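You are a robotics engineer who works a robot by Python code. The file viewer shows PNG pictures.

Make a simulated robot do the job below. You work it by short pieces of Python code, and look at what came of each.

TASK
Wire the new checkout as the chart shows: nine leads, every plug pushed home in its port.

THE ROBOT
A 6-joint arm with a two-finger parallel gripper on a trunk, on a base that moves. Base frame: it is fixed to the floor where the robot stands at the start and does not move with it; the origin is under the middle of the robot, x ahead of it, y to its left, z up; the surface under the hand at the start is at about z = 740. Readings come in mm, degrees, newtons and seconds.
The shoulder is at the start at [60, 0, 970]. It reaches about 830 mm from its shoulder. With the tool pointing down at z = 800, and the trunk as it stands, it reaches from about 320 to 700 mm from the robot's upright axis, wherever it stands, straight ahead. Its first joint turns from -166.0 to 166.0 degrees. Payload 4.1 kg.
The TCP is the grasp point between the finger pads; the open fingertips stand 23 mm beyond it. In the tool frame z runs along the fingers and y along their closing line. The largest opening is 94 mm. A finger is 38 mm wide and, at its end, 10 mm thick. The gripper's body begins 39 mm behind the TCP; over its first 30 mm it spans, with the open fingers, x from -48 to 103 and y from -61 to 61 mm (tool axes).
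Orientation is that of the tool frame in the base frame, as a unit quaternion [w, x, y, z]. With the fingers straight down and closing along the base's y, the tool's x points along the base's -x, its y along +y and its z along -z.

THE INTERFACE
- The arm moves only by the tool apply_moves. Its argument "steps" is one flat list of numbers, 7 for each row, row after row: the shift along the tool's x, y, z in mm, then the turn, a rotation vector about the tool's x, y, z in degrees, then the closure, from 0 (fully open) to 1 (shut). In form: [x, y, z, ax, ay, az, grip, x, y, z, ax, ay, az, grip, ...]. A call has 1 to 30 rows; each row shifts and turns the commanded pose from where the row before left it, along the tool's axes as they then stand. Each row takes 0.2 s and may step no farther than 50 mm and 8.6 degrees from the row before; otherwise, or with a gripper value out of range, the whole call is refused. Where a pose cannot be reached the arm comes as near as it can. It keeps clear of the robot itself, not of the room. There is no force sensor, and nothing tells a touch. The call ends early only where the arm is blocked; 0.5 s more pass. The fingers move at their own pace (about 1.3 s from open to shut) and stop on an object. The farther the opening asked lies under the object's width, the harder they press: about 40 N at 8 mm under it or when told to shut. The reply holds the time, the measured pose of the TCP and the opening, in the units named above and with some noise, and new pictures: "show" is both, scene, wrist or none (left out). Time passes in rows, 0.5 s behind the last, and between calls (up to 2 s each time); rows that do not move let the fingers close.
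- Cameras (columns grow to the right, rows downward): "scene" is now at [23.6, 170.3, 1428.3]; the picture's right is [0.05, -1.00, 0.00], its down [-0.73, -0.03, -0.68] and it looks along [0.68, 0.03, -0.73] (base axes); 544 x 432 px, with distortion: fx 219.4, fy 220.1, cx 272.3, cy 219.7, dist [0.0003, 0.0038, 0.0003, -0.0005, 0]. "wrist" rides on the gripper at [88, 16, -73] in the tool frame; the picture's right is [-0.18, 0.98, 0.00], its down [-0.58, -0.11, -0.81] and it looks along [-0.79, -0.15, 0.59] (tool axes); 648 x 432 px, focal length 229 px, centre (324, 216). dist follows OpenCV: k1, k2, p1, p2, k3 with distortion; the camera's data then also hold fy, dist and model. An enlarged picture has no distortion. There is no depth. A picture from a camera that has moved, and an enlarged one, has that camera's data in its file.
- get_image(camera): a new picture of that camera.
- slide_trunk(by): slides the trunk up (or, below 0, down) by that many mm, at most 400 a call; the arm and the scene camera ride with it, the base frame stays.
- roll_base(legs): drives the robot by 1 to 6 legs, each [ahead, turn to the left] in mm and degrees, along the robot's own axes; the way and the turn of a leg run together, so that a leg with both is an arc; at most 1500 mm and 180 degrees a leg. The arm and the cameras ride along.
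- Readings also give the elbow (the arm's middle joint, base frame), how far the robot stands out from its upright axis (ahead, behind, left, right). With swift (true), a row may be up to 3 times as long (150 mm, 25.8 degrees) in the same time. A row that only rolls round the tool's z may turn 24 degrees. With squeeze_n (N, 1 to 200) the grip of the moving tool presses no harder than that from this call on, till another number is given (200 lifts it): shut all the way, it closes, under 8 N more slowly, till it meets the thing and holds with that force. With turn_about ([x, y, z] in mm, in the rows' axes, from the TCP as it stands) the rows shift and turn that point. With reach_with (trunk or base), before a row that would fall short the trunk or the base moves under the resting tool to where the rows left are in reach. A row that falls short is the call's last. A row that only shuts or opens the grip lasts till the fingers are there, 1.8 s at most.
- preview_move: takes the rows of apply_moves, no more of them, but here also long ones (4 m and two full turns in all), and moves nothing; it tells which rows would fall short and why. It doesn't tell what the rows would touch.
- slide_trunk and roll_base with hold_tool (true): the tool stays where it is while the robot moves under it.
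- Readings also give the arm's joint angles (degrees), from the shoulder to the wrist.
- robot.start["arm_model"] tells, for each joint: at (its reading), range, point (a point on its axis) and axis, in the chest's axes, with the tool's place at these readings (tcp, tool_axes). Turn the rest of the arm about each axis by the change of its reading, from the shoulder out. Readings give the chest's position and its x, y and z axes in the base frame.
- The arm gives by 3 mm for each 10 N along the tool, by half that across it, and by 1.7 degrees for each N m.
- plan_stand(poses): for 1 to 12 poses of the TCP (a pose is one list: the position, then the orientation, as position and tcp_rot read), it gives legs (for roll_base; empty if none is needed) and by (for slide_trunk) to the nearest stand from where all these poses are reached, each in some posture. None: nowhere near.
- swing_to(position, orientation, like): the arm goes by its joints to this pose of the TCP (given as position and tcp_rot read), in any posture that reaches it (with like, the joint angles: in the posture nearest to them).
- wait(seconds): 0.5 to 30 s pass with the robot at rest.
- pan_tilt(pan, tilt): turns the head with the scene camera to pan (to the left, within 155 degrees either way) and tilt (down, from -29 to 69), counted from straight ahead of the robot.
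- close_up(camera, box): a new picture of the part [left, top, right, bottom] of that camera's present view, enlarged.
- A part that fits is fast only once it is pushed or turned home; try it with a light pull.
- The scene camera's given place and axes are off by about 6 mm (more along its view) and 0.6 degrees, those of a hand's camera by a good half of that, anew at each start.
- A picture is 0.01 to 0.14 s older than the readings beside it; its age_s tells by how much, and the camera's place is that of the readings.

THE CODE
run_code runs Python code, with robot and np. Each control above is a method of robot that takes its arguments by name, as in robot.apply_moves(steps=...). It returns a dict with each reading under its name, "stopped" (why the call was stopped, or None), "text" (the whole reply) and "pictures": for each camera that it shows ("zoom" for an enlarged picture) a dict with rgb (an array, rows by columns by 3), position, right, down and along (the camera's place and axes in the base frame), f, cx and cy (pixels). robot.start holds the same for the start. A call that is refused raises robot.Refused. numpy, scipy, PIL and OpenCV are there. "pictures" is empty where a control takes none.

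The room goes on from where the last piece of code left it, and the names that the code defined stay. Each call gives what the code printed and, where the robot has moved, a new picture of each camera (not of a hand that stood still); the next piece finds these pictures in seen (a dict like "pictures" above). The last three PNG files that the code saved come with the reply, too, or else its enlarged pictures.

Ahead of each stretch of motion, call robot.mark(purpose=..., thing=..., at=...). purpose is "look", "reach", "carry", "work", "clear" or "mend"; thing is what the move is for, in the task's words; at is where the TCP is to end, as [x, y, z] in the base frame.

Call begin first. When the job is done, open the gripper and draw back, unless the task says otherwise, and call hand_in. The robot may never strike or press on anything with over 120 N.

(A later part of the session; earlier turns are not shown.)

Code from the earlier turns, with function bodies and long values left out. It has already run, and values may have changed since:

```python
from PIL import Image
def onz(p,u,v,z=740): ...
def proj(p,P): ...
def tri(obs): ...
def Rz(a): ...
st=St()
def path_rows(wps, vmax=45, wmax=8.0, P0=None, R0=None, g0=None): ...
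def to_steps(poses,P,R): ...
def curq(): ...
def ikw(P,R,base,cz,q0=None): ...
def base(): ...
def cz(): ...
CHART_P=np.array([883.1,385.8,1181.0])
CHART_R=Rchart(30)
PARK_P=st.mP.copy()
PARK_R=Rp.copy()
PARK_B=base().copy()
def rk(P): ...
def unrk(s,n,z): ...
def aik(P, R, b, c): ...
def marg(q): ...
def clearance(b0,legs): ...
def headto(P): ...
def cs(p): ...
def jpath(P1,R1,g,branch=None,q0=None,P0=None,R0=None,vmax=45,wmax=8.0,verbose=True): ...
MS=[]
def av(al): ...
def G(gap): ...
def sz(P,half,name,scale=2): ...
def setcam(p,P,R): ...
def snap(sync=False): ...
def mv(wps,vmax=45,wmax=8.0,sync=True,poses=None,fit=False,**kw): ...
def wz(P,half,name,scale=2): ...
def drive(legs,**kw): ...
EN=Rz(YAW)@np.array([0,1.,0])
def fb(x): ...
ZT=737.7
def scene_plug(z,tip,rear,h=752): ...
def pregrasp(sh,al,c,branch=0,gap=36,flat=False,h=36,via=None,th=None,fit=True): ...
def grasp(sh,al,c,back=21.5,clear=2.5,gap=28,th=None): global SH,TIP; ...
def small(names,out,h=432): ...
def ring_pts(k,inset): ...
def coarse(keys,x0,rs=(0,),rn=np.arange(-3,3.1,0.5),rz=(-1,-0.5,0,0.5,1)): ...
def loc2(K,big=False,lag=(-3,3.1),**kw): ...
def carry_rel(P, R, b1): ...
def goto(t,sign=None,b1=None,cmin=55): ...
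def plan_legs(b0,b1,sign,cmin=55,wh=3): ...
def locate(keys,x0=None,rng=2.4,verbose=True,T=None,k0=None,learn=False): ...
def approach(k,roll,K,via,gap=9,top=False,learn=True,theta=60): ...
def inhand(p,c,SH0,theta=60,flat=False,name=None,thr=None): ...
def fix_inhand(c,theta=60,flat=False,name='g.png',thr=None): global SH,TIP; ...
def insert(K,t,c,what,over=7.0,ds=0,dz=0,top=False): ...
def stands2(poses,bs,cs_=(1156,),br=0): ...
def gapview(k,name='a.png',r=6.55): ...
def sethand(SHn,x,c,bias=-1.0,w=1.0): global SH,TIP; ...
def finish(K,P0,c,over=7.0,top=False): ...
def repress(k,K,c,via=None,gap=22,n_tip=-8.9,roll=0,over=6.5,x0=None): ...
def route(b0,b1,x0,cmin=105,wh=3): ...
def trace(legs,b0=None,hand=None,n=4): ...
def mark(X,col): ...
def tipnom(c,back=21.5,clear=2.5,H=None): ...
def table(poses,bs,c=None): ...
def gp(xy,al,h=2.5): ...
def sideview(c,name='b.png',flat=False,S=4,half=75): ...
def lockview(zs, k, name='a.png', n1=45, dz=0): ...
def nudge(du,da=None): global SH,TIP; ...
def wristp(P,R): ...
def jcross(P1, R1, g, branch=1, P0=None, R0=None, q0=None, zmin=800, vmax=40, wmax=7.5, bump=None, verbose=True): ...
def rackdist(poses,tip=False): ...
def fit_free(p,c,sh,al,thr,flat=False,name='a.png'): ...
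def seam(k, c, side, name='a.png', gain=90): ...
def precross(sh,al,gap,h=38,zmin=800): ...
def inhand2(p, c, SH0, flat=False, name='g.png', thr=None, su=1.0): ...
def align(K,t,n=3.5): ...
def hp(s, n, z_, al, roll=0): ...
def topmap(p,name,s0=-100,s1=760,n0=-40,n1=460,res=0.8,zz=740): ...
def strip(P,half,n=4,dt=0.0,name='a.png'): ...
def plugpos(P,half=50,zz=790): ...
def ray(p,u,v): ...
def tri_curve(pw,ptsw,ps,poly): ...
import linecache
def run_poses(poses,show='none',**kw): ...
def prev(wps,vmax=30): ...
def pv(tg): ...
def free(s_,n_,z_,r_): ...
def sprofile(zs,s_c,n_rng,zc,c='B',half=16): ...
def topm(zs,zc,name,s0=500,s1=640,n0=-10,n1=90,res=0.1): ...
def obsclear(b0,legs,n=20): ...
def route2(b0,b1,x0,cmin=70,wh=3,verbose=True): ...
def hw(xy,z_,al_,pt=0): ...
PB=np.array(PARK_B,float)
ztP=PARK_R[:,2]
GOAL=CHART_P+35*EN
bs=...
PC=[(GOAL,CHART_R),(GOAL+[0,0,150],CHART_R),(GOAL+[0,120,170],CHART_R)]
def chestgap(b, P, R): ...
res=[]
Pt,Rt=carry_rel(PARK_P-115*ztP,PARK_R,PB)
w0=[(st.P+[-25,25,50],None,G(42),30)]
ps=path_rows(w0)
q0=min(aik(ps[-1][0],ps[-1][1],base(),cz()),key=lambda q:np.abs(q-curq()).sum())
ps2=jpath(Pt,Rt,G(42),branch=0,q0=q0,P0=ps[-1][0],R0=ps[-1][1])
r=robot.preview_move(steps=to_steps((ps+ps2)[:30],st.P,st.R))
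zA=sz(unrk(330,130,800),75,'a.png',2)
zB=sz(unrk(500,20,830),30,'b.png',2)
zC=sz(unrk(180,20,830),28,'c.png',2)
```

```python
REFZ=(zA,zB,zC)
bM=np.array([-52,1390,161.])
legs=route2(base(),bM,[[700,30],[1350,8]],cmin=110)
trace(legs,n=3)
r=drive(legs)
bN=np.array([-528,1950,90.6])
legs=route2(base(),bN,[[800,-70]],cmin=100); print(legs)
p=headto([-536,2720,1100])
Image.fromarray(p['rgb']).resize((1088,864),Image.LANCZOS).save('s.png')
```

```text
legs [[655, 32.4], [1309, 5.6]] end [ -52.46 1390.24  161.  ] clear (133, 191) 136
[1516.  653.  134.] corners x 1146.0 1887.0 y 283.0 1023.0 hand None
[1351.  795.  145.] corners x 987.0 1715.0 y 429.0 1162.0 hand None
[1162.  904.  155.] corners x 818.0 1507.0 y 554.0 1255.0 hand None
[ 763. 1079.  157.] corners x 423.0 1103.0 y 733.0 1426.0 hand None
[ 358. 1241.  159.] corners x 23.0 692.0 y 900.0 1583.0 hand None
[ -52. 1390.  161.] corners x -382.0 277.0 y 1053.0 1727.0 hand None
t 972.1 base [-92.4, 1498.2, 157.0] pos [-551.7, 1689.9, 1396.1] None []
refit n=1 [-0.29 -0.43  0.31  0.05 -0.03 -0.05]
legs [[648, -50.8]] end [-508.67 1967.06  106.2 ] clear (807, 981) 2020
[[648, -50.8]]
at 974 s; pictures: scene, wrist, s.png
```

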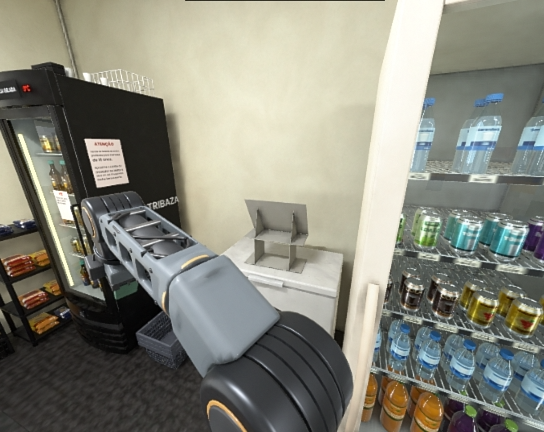

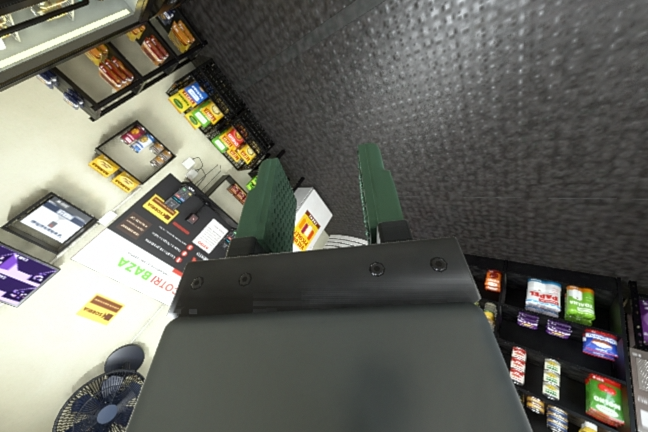

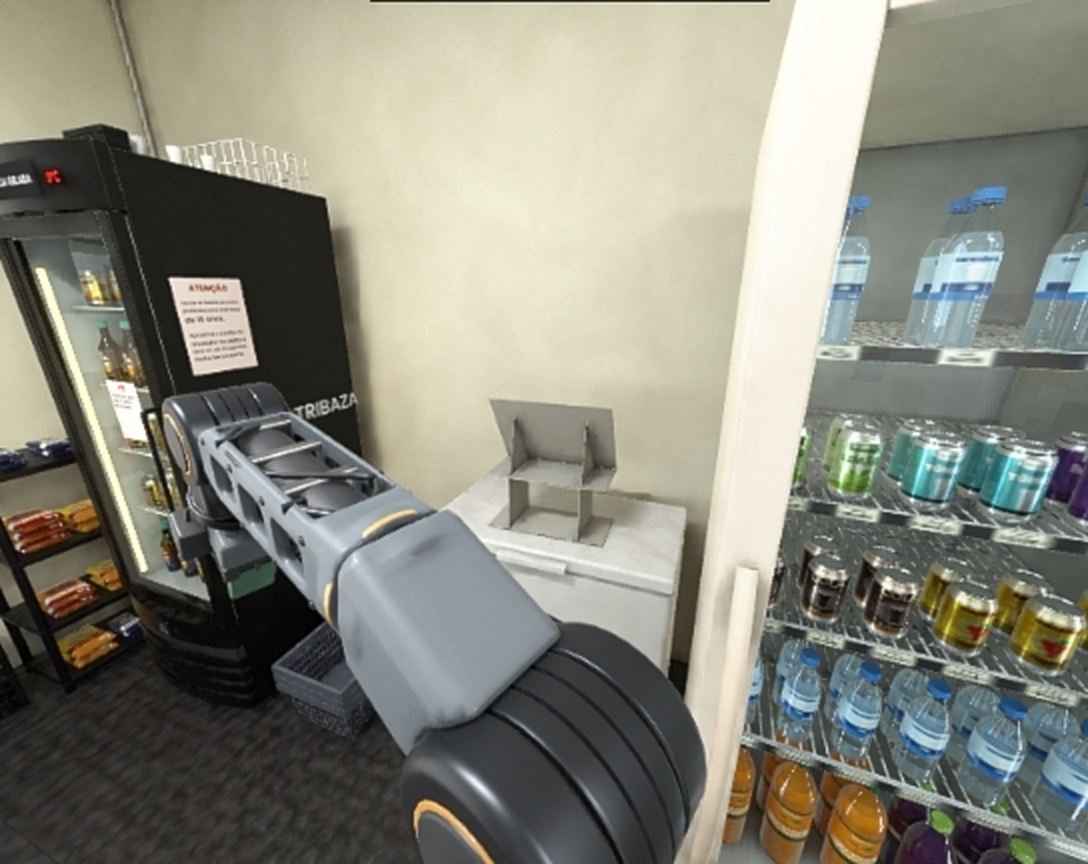

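```python
z0=sz(np.array([-536,2740,1080.]),45,'b.png',2)
r=drive([[130,0],[605,-66.4]])
b=base(); d=PB[:2]-b[:2]; print(b,d)
legs=route2(b,PB,[[d[1],0]],cmin=100,wh=6)
r=drive(legs)
p=headto([-536,2740,1150])
Image.fromarray(p['rgb']).resize((1088,864),Image.LANCZOS).save('s.png')
z=sz(np.array([-536,2740,1150.]),110,'a.png',2)
```

```text
t 978.5 base [-528.1, 2019.7, 91.3] pos [-543.7, 2514.1, 1396.2] None ['cut short: leg 2']
refit n=1 [ 0.09  0.67  0.33  0.05 -0.07 -0.01]
[-528.1 2019.7   91.3] [ -1.8 167.6]
legs [[168, -0.7]] end [-530.89 2187.68   90.6 ] clear (1461, 1588) 2513
t 980.5 base [-530.0, 2189.0, 90.6] pos [-539.4, 2680.9, 1396.0] None []
refit n=1 [ 0.07  0.21  0.11 -0.05 -0.1   0.02]
at 982 s; pictures: scene, wrist, b.png, s.png, a.png
```

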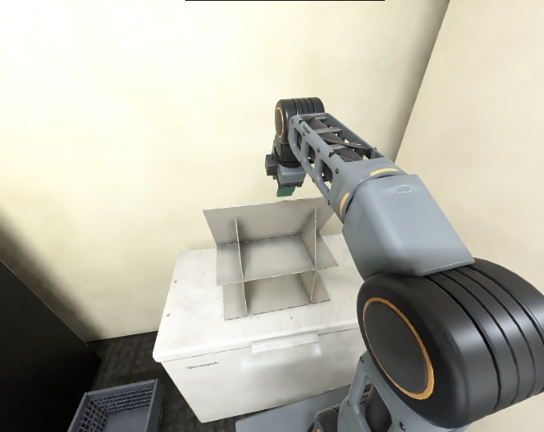

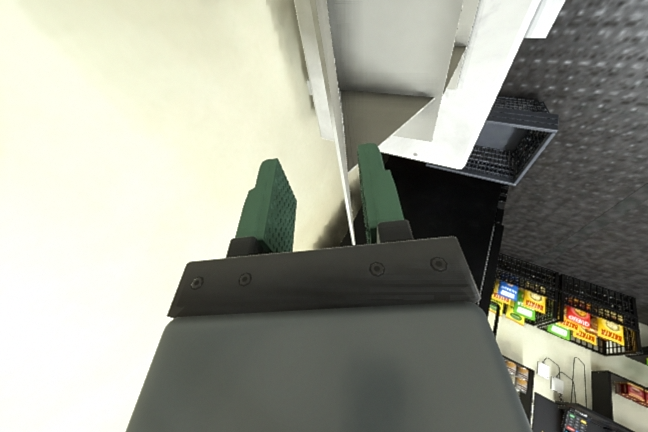

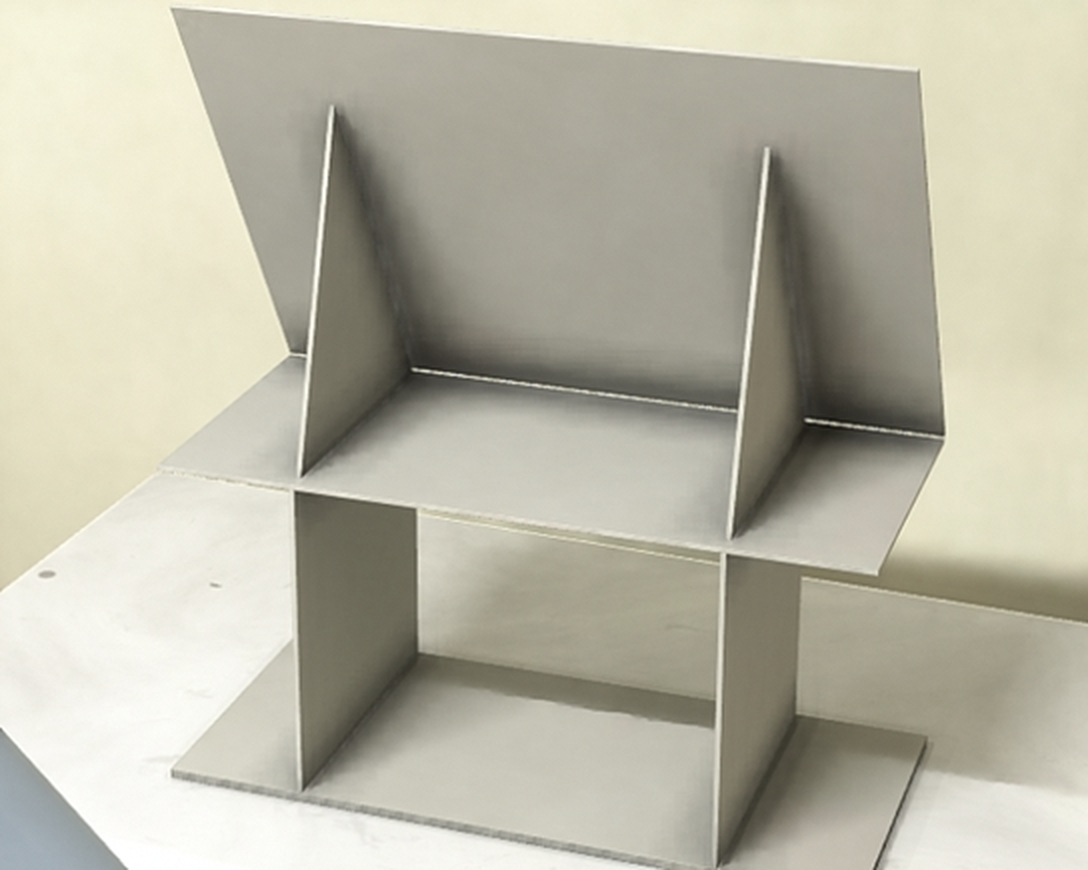

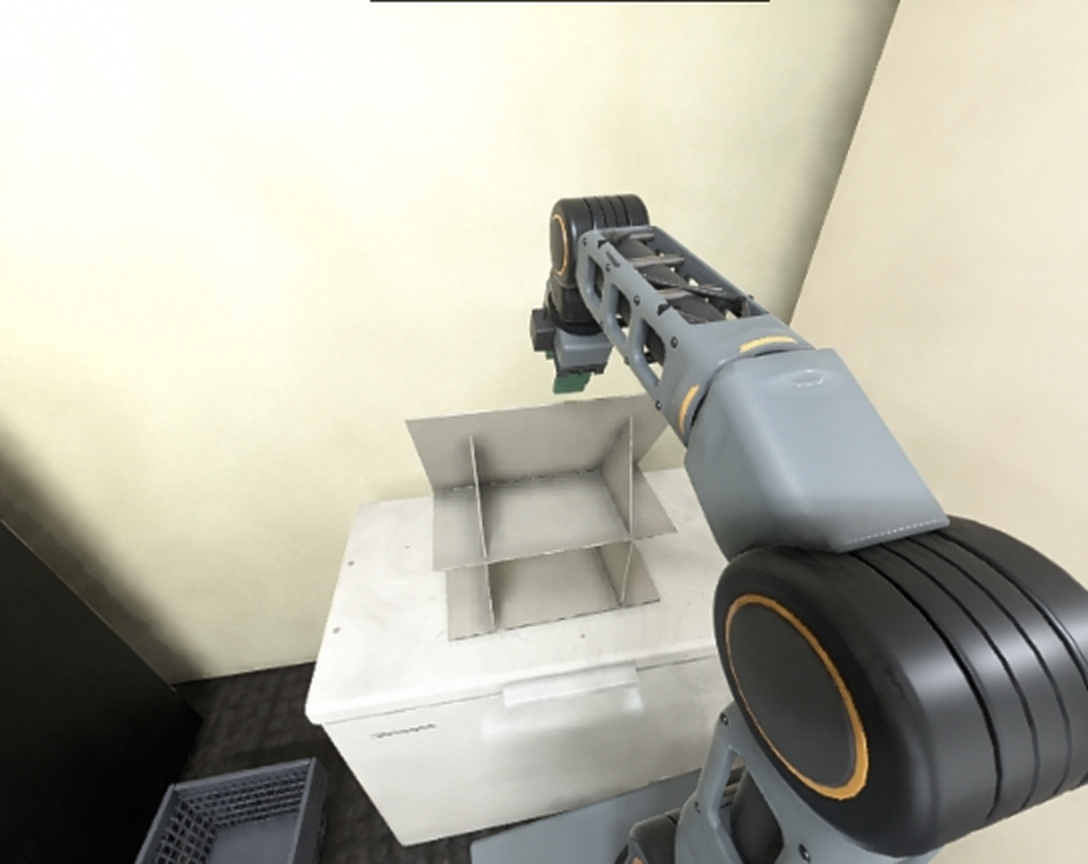

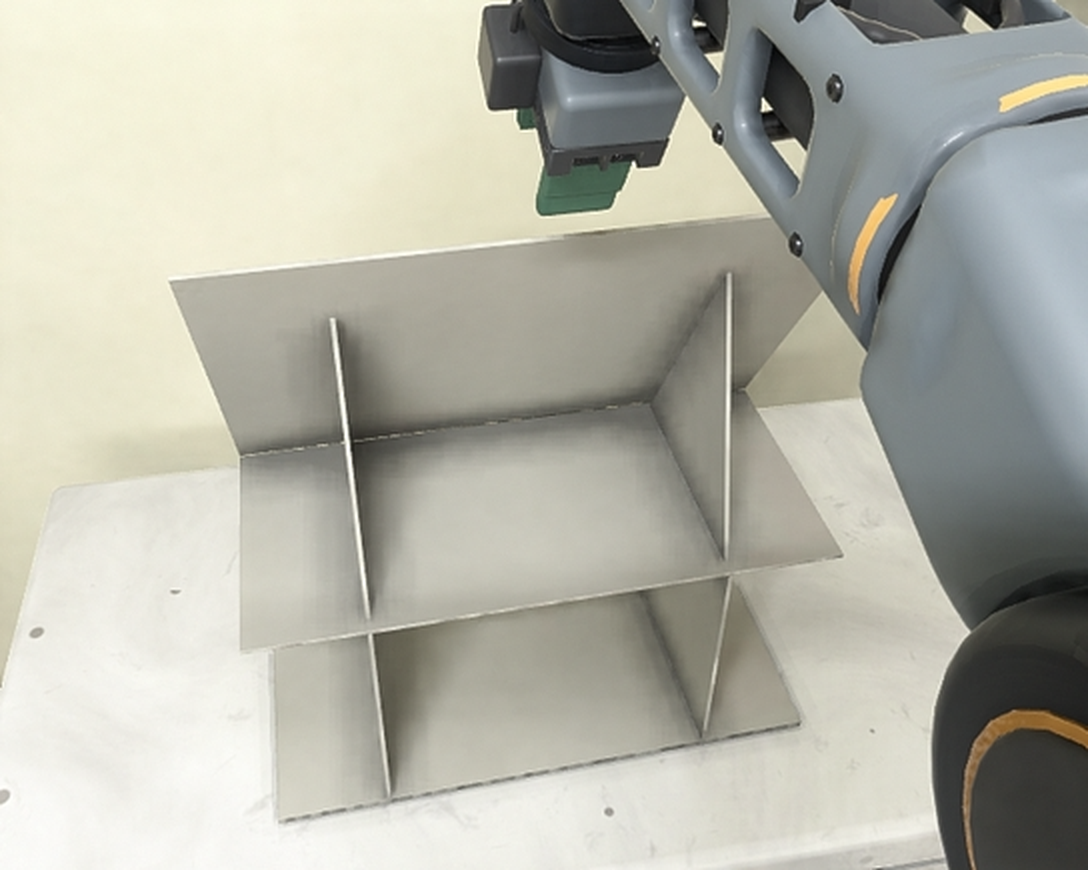

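```python
w=cs(robot.close_up(camera='wrist',box=[200,0,560,240])['pictures']['zoom'])
w=setcam(w,st.P,st.R) if False else w
Image.fromarray(w['rgb']).resize((1296,864),Image.LANCZOS).save('a.png')
A=onz(z,277/2,823/2,853); B=onz(z,801/2,724/2,853); print(A,B,np.linalg.norm(B-A),np.degrees(np.arctan2(*(B-A)[[1,0]])))
print(tri([(z,170/2,278/2),(z0,172/2,6/2)]), tri([(z,277/2,823/2),(z0,172/2,778/2)]),tri([(z,240/2,651/2),(z0,160/2,469/2)]),tri([(z,843/2,556/2),(z0,879/2,573/2)]))
# expected board plane in the wrist picture
for dx in (-150,-75,0,75,150):
    X=PARK_P+PARK_R@np.array([dx,0,-15.]); print(dx,proj(st.W,X),proj(z,X)*2)
print(w['rgb'].shape)
```

```text
[-749.74 2688.35  853.  ] [-329.24 2675.98  853.  ] 420.68341480662104 -1.6850530224714166
(array([-745.82, 2725.97, 1315.98]), array([0.1, 0.1])) (array([-749.96, 2689.84,  850.57]), array([0., 0.])) (array([-748.56, 2690.28, 1051.65]), array([0.3, 0.3])) (array([-330.45, 2675.23, 1052.6 ]), array([0.3, 0.3]))
-150 [345.27 214.75] [283.33 270.22]
-75 [337.31 173.15] [418.06 255.84]
0 [324.02 103.75] [547.46 242.03]
75 [297.41 -35.24] [671.86 228.75]
150 [ 217.28 -453.84] [791.52 215.98]
(432, 648, 3)
at 982 s; pictures: a.png
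```

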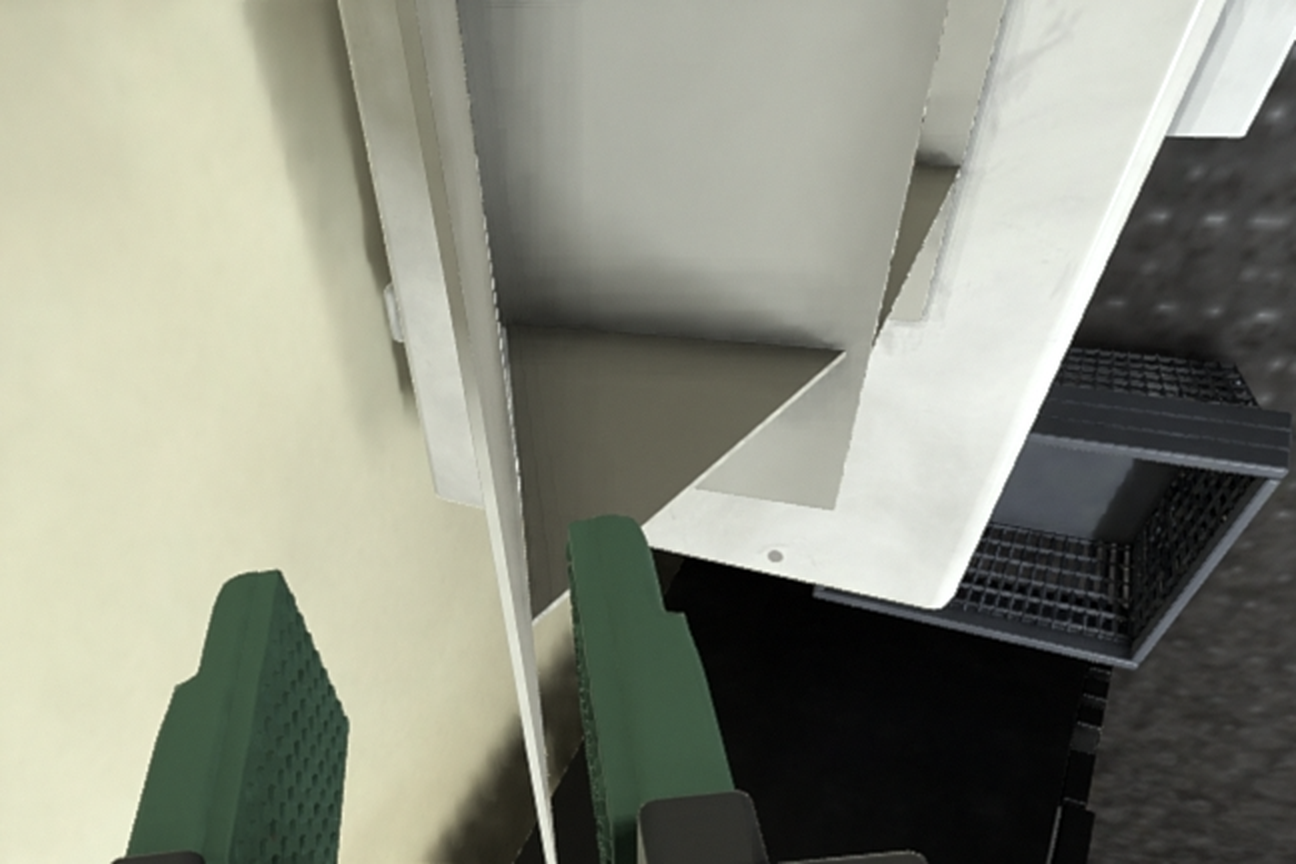

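```python
L1,_=tri([(z,240/2,455/2),(z0,290/2,352/2)]); T1,_=tri([(z,170/2,278/2),(z0,172/2,6/2)]); d=L1-T1; print(L1,'lean %.1f'%np.degrees(np.arctan2(d[1],-d[2])),np.linalg.norm(d))
Pg=PARK_P+4.5*PARK_R[:,1]+np.array([0,0,1.5]); Rg=PARK_R
wps=[(Pg-60*ztP,Rg,G(42),28),(Pg,Rg,G(42),16)]
assert prev(wps)
mv(wps)
w=wz(Pg,80,'a.png',1)
```

```text
[-742.36 2874.43 1057.65] lean 29.9 297.973249893879
7 every row is in reach
t 984.0 P [-536.81 2734.2  1293.05] err [-0.42  1.67  1.09] [-0.2   0.1   0.07] gap 41.8 J [ -0.6   4.8  93.2  -1.6  52.2 -86.5]
at 984 s; pictures: scene, wrist, a.png
```

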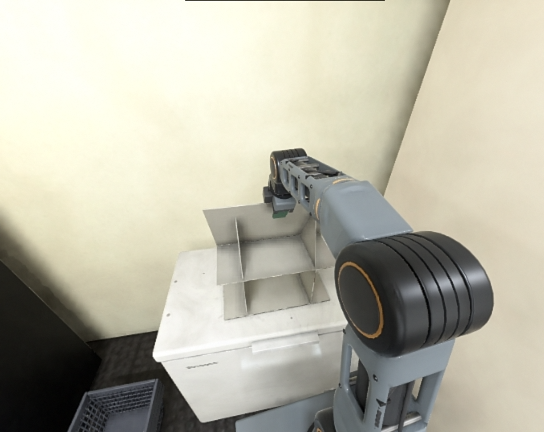

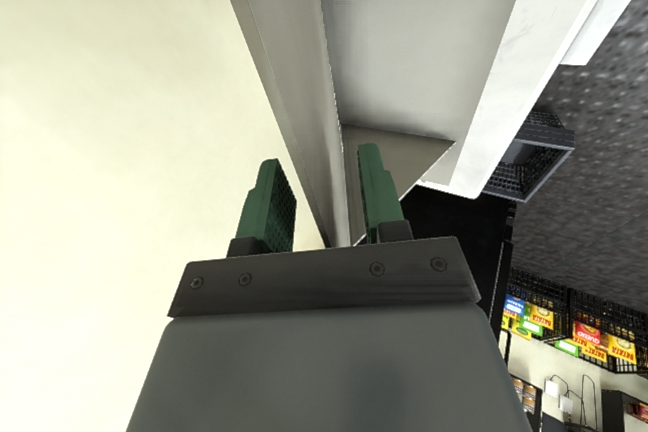

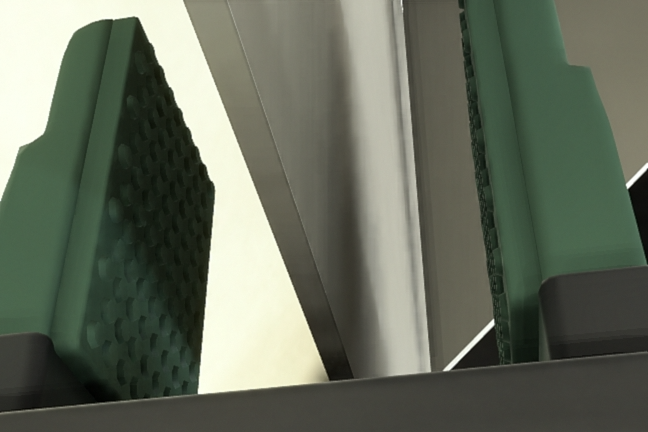

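```python
for u,v in ((206,0),(277,200),(340,378)):
    o,d=ray(w,u,v); ol=st.R.T@(o-st.P); dl=st.R.T@d; X=ol+dl*(-25-ol[2])/dl[2]; print(X)
yoff=X[1]
o,d=ray(w,277,200); ol=st.R.T@(o-st.P); dl=st.R.T@d; yoff=(ol+dl*(-25-ol[2])/dl[2])[1]
Pg2=st.P+yoff*st.R[:,1] if abs(yoff)>1.5 else st.P.copy()
mv([(Pg2,None,G(14),4),(Pg2,None,1.0)],sync=False)
GP,GR=st.P.copy(),st.R.copy(); print(st.aP)
GA=st.aP.copy()
```

```text
[ 55.48   2.53 -25.  ]
[ 34.25   2.37 -25.  ]
[  2.19   2.1  -25.  ]
t 985.1 P [-536.87 2732.15 1291.87] err [-1.13  1.07  1.39] [0.06 0.04 0.08] gap 2.8 J [ -0.8   4.2  94.2  -1.9  51.6 -86.1]
[-538.   2733.22 1293.26]
at 985 s; pictures: scene, wrist
```

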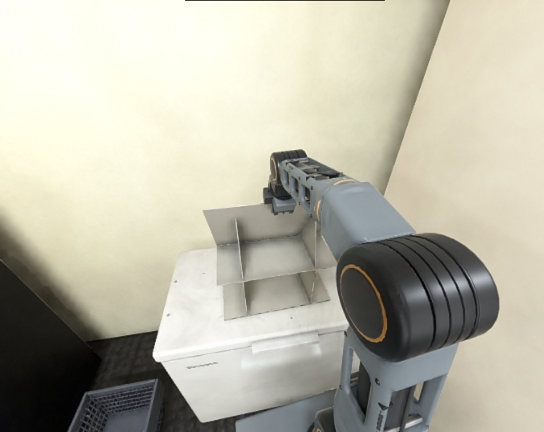

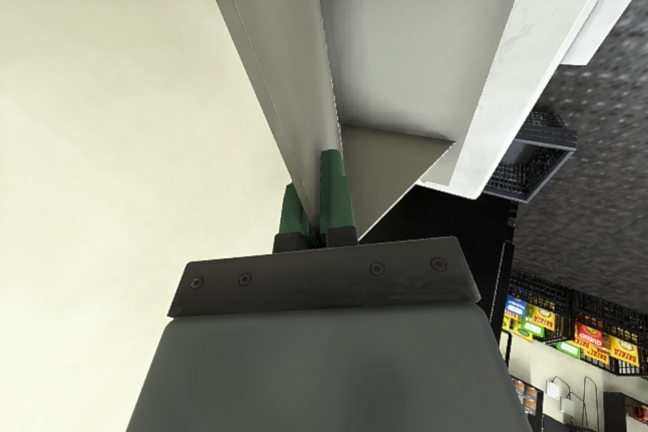

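```python
ux=av(-1.75); uy=av(88.25); c0=np.array([-749.9,2689,852.])
CB=np.array([GR.T@(c0+a_*ux+b_*uy-GA) for a_,b_ in ((0,0),(420,0),(420,192),(0,192))])   # base corners in the tool frame
CT=np.array([GR.T@(np.array([-745.8,2726,1317.])+a_*ux-GA) for a_ in (0,420)])
robot.mark(purpose='carry', thing='the chart stand, back to its place on the table', at=[float(v) for v in CHART_P+25*EN])
mv([(st.P+[0,0,25],None,1.0,8),(st.P+[0,-10,85],None,1.0,20)])
z=sz(np.array([-536,2740,1180.]),110,'a.png',2)
GOALR=Rz(-3.6+1.75)@GR
# same place as at the start, but 25 mm farther from the rack
GOAL=np.r_[(CHART_P+25*EN)[:2],ZT+GA[2]-852]
print(GOAL,[rk(GOAL+GOALR@c_).round() for c_ in CB])
def chestgap(b,P,R):
    c_=CB@R.T+P; pts=np.vstack([np.linspace(c_[i],c_[(i+1)%4],12) for i in range(4)])[:,:2]
    l=(pts-b[:2])@Rz(b[2])[:2,:2]; f=np.abs(l-[-55,0])-[205,205]
    return np.linalg.norm(np.maximum(f,0),axis=1).min()
PC=[(GOAL,GOALR),(GOAL+[0,0,140],GOALR),(GOAL+[0,100,160],GOALR)]
res=[]
for x_ in range(1320,1480,20):
    for y_ in range(440,720,30):
        for h_ in (140,150,160,170,180):
            b_=np.array([x_,y_,h_],float); m=[]
            for P,R in PC:
                s=aik(P,R,b_,1156); m.append(marg(s[0]) if s else -99)
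            cl=clearance(b_,[[1,0]]); cg=min(chestgap(b_,P,R) for P,R in PC)
            if min(m)>4 and min(cl)>70 and cg>60: res.append((round(min(m)),b_,np.round(m),cl,round(cg)))
res.sort(key=lambda r:-r[0])
for r_ in res[:12]: print(r_)
```

```text
Traceback (most recent call last):
  File "code323", line 5, in <module>
    mv([(st.P+[0,0,25],None,1.0,8),(st.P+[0,-10,85],None,1.0,20)])
    ~~^^^^^^^^^^^^^^^^^^^^^^^^^^^^^^^^^^^^^^^^^^^^^^^^^^^^^^^^^^^^
  File "code48", line 27, in mv
    r=run_poses(ease(ps),'none',**kw); snap(sync)
                                       ~~~~^^^^^^
  File "code48", line 9, in snap
    st.cP,st.cR=campose(p)
                ~~~~~~~^^^
  File "code42", line 3, in campose
    R=camR(p)@CR.T; return np.array(p['position'])-R@CT,R
                                                   ~^~~
ValueError: matmul: Input operand 1 has a mismatch in its core dimension 0, with gufunc signature (n?,k),(k,m?)->(n?,m?) (size 2 is different from 3)
at 987 s; pictures: scene, wrist
```

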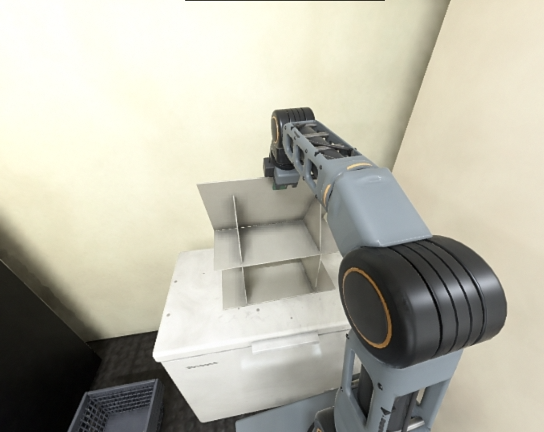

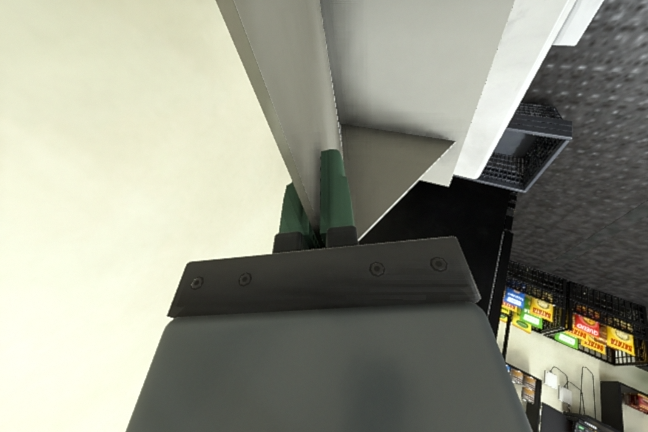

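```python
CTOP=CT.copy()
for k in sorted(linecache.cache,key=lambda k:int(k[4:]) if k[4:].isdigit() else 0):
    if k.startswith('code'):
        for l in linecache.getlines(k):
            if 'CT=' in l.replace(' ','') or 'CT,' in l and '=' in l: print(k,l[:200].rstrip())
print(np.mean([m[0] for m in MS],axis=0),len(MS))
```

```text
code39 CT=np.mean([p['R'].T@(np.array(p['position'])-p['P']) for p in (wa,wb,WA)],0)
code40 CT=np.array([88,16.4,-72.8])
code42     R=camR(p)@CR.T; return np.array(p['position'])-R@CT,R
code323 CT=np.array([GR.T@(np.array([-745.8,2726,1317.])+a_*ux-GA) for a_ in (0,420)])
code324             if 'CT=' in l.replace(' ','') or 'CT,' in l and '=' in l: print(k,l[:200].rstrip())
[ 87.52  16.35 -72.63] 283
at 987 s; pictures: none, as the robot has not moved
```

```python
CT=np.array([88,16.4,-72.8]); snap(False); print(st.P,st.e,st.er)
z=sz(np.array([-536,2740,1180.]),110,'a.png',2)
GOALR=Rz(-3.6+1.75)@GR
GOAL=np.r_[(CHART_P+25*EN)[:2],ZT+GA[2]-852]
print(GOAL,[rk(GOAL+GOALR@c_).round() for c_ in CB])
def chestgap(b,P,R):
    c_=CB@R.T+P; pts=np.vstack([np.linspace(c_[i],c_[(i+1)%4],12) for i in range(4)])[:,:2]
    l=(pts-b[:2])@Rz(b[2])[:2,:2]; f=np.abs(l-[-55,0])-[205,205]
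    return np.linalg.norm(np.maximum(f,0),axis=1).min()
PCH=[(GOAL,GOALR),(GOAL+[0,0,140],GOALR),(GOAL+[0,100,160],GOALR)]
res=[]
for x_ in range(1320,1480,20):
    for y_ in range(440,720,30):
        for h_ in (140,150,160,170,180):
            b_=np.array([x_,y_,h_],float); m=[]
            for P,R in PCH:
                s=aik(P,R,b_,1156); m.append(marg(s[0]) if s else -99)
            cl=clearance(b_,[[1,0]]); cg=min(chestgap(b_,P,R) for P,R in PCH)
            if min(m)>4 and min(cl)>70 and cg>60: res.append((round(min(m)),b_,np.round(m),cl,round(cg)))
res.sort(key=lambda r:-r[0])
for r_ in res[:14]: print(r_)
print([proj(z,st.aP+st.aR@c_)*2 for c_ in CB[:2]])
```

```text
[-536.87 2722.15 1376.87] [-0.23 -0.7  -0.89] [ 0.05 -0.19  0.13]
[ 884.6   410.75 1178.96] [array([ 56., 110., 738.]), array([476., 109., 738.]), array([477., 301., 738.]), array([ 57., 302., 738.])]
(18, array([1340.,  440.,  170.]), array([38., 18., 22.]), (83, 86), 80)
(17, array([1320.,  470.,  180.]), array([37., 17., 21.]), (103, 99), 67)
(17, array([1340.,  470.,  180.]), array([37., 17., 21.]), (122, 99), 87)
(17, array([1360.,  440.,  170.]), array([38., 17., 22.]), (103, 89), 99)
(17, array([1380.,  440.,  170.]), array([37., 17., 21.]), (123, 93), 119)
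(16, array([1340.,  470.,  170.]), array([36., 16., 20.]), (88, 115), 74)
(16, array([1360.,  470.,  180.]), array([36., 16., 20.]), (142, 99), 107)
(16, array([1380.,  440.,  160.]), array([36., 16., 20.]), (89, 105), 90)
(16, array([1400.,  440.,  170.]), array([36., 16., 20.]), (143, 96), 139)
(15, array([1320.,  500.,  180.]), array([35., 15., 19.]), (110, 129), 67)
(15, array([1360.,  470.,  170.]), array([35., 15., 20.]), (108, 119), 94)
(15, array([1380.,  470.,  180.]), array([35., 15., 19.]), (162, 99), 127)
(15, array([1400.,  440.,  160.]), array([35., 15., 19.]), (109, 112), 109)
(14, array([1340.,  500.,  170.]), array([34., 14., 18.]), (95, 145), 69)
[array([266.98, 808.21]), array([826.37, 705.21])]
at 987 s; pictures: a.png
```

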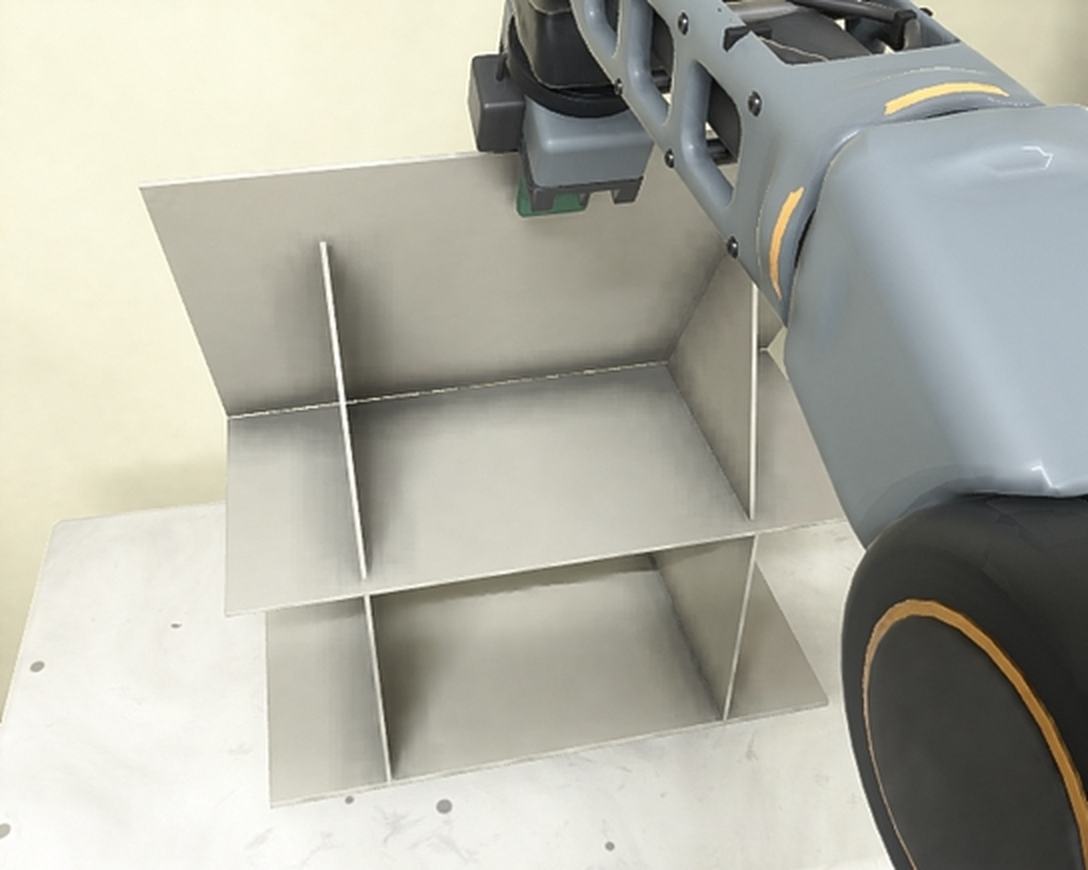

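```python
b0=base(); relP=Rz(b0[2]).T@(st.P-[b0[0],b0[1],0]); relR=Rz(b0[2]).T@st.R
def swingplan(b1,P0=None,R0=None,q0=None):
    P0=Rz(b1[2])@relP+[b1[0],b1[1],0] if P0 is None else P0; R0=Rz(b1[2])@relR if R0 is None else R0
    az0=b1[2]+(-1.75-b0[2])   # yaw of the chart's long side at the start
    wp=[(GOAL+[10,150,165],Rz(22)@GOALR,1.0,35),(GOAL+[0,40,135],GOALR,1.0,25),(GOAL+[0,12,70],GOALR,1.0,12),(GOAL+[0,0,14],GOALR,1.0,8)]
    ps=path_rows(wp,35,5,P0,R0,1.0); q=curq() if q0 is None else q0; ms=[]
    for P,R,g in ps:
        q,e,m=ikw(P,R,b1,1156,q); ms.append(m if e<1 else -99)
    low=[min(rk(P+R@c_)[1] for c_ in CB) for P,R,g in ps]
    print(np.round(b1),'rows',len(ps),'margin %.0f'%min(ms),'chest %.0f'%min(chestgap(b1,P,R) for P,R,g in ps),'min n %.0f'%min(low),clearance(b1,[[1,0]]),q.round())
    return wp
for b1 in ((1410,500,160),(1440,540,150),(1450,580,150),(1450,560,140),(1440,620,150),(1470,520,145),(1470,480,135),(1420,560,160)):
    swingplan(np.array(b1,float))
bS=np.array([1460,525,145.])
legs=route2(np.array([-92,1498,157.]),bS,[[-1100,0],[-650,-30],[-200,15]],cmin=105); trace(legs,b0=[-92,1498,157.],hand=relP[:2],n=3)
```

```text
[1410.  500.  160.] rows 29 margin 13 chest 107 min n 109 (129, 172) [-43.  29.  79. -27.  87.  31.]
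[1440.  540.  150.] rows 27 margin 4 chest 109 min n 109 (135, 223) [-56.  40.  61. -26.  95.  31.]
[1450.  580.  150.] rows 28 margin -99 chest 115 min n 109 (157, 263) [-59.  99.   0. -48. 146.  -7.]
[1450.  560.  140.] rows 30 margin -99 chest 98 min n 109 (120, 234) [-68.  47.  48. -26. 100.  30.]
[1440.  620.  150.] rows 29 margin -99 chest 102 min n 109 (161, 293) [-63.  88.   0. -36. 137.  12.]
[1470.  520.  145.] rows 28 margin -6 chest 130 min n 109 (143, 220) [-58.  46.  50. -27.  98.  26.]
[1470.  480.  135.] rows 30 margin -0 chest 119 min n 109 (104, 180) [-65.  45.  53. -27.  95.  24.]
[1420.  560.  160.] rows 29 margin 7 chest 112 min n 109 (154, 232) [-48.  36.  67. -25.  93.  34.]
legs [[-1253, -3.3], [-793, -44.5], [165, 35.8]] end [1460.59  525.4   145.  ] clear (105, 154) 220
[ 291. 1331.  156.] corners x -52.0 634.0 y 982.0 1680.0 hand (array([-196., 1548.]), array([-881., 1230.]))
[ 670. 1157.  155.] corners x 325.0 1016.0 y 805.0 1508.0 hand (array([ 187., 1383.]), array([-488., 1089.]))
[1047.  975.  154.] corners x 698.0 1395.0 y 622.0 1329.0 hand (array([ 568., 1211.]), array([-97., 940.]))
[1266.  829.  139.] corners x 897.0 1635.0 y 459.0 1199.0 hand (array([ 863., 1179.]), array([199., 926.]))
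[1440.  632.  124.] corners x 1075.0 1806.0 y 269.0 994.0 hand (array([1141., 1073.]), array([483., 837.]))
[1559.  396.  109.] corners x 1221.0 1896.0 y 66.0 726.0 hand (array([1382.,  899.]), array([734., 678.]))
[1535.  446.  121.] corners x 1173.0 1897.0 y 88.0 803.0 hand (array([1258.,  901.]), array([610., 673.]))
[1502.  489.  133.] corners x 1131.0 1873.0 y 119.0 859.0 hand (array([1137.,  878.]), array([491., 642.]))
[1461.  525.  145.] corners x 1097.0 1824.0 y 159.0 892.0 hand (array([1023.,  830.]), array([380., 587.]))
at 987 s; pictures: none, as the robot has not moved
```

```python
r=drive([[-190,0],[-640,66]])
bS=np.array([1410,500,160.])
legs=route2(base(),bS,[[-1250,-3],[-820,-42],[200,46]],cmin=105)
r=drive(legs[:1])
legs=route2(base(),bS,legs[1:],cmin=105)
trace(legs,hand=relP[:2],n=3)
p=headto(unrk(300,180,850))
Image.fromarray(p['rgb']).resize((1088,864),Image.LANCZOS).save('s.png')
```

```text
t 992.6 base [-204.4, 1497.6, 156.2] pos [-692.1, 1712.4, 1375.5] None ['cut short: leg 2']
refit n=1 [ 0.45  0.31 -0.3   0.09 -0.08 -0.07]
legs [[-1336, 0.8], [-909, -53.1], [281, 56.1]] end [1410.15  500.52  160.  ] clear (105, 145) 236
t 999.2 base [989.7, 986.9, 157.5] pos [495.0, 1191.1, 1374.9] None []
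refit n=1 [-0.34  0.45 -0.15 -0.03 -0.14 -0.08]
legs [[-955, -52.3], [290, 54.8]] end [1410.05  500.05  160.  ] clear (105, 154) 234
[1261.  823.  140.] corners x 893.0 1629.0 y 453.0 1192.0 hand (array([ 851., 1164.]), array([188., 910.]))
[1470.  585.  123.] corners x 1107.0 1834.0 y 224.0 945.0 hand (array([1182., 1033.]), array([526., 799.]))
[1599.  295.  105.] corners x 1273.0 1925.0 y -23.0 612.0 hand (array([1458.,  809.]), array([815., 592.]))
[1559.  382.  123.] corners x 1195.0 1924.0 y 21.0 744.0 hand (array([1264.,  826.]), array([621., 598.]))
[1494.  453.  142.] corners x 1127.0 1861.0 y 84.0 822.0 hand (array([1075.,  782.]), array([434., 543.]))
[1410.  500.  160.] corners x 1078.0 1742.0 y 161.0 839.0 hand (array([909., 681.]), array([274., 432.]))
at 1002 s; pictures: scene, wrist, s.png
```

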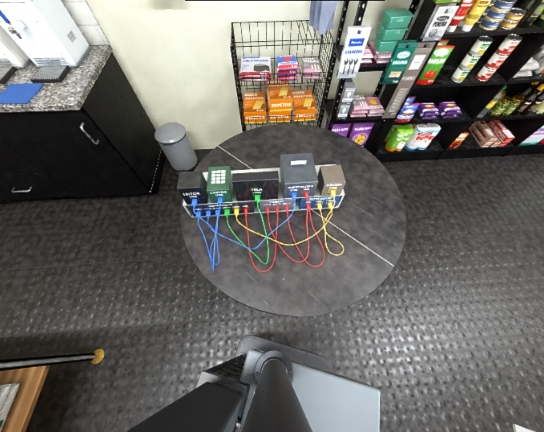

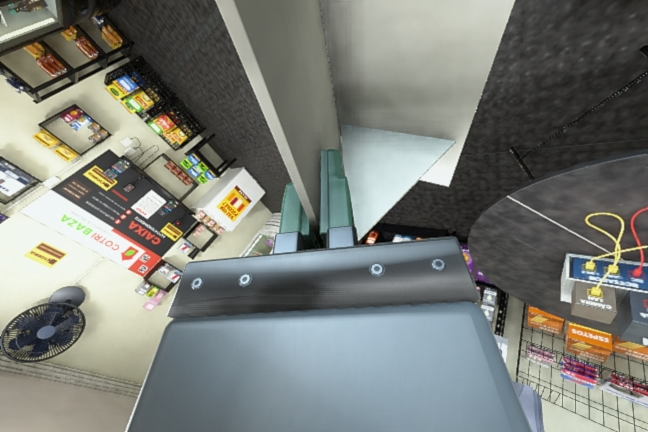

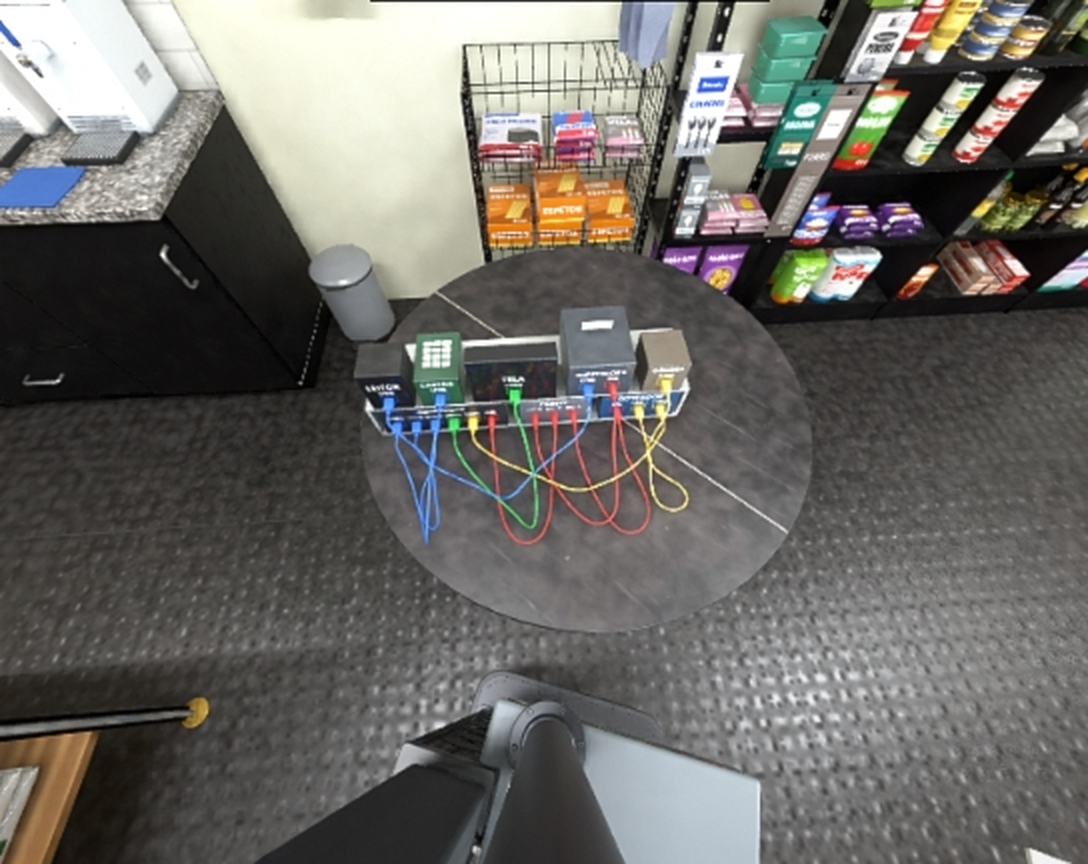

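```python
zF=cs(robot.close_up(camera='scene',box=[172,160,362,290])['pictures']['zoom'])
Image.fromarray(zF['rgb']).resize((zF['rgb'].shape[1]*5//2,zF['rgb'].shape[0]*5//2),Image.LANCZOS).save('a.png')
zF1=cs(robot.close_up(camera='scene',box=[178,178,270,251])['pictures']['zoom'])
Image.fromarray(zF1['rgb']).resize((1088,864),Image.LANCZOS).save('b.png')
zF2=cs(robot.close_up(camera='scene',box=[256,176,348,249])['pictures']['zoom'])
Image.fromarray(zF2['rgb']).resize((1088,864),Image.LANCZOS).save('c.png')
```

```text
at 1002 s; pictures: a.png, b.png, c.png
```

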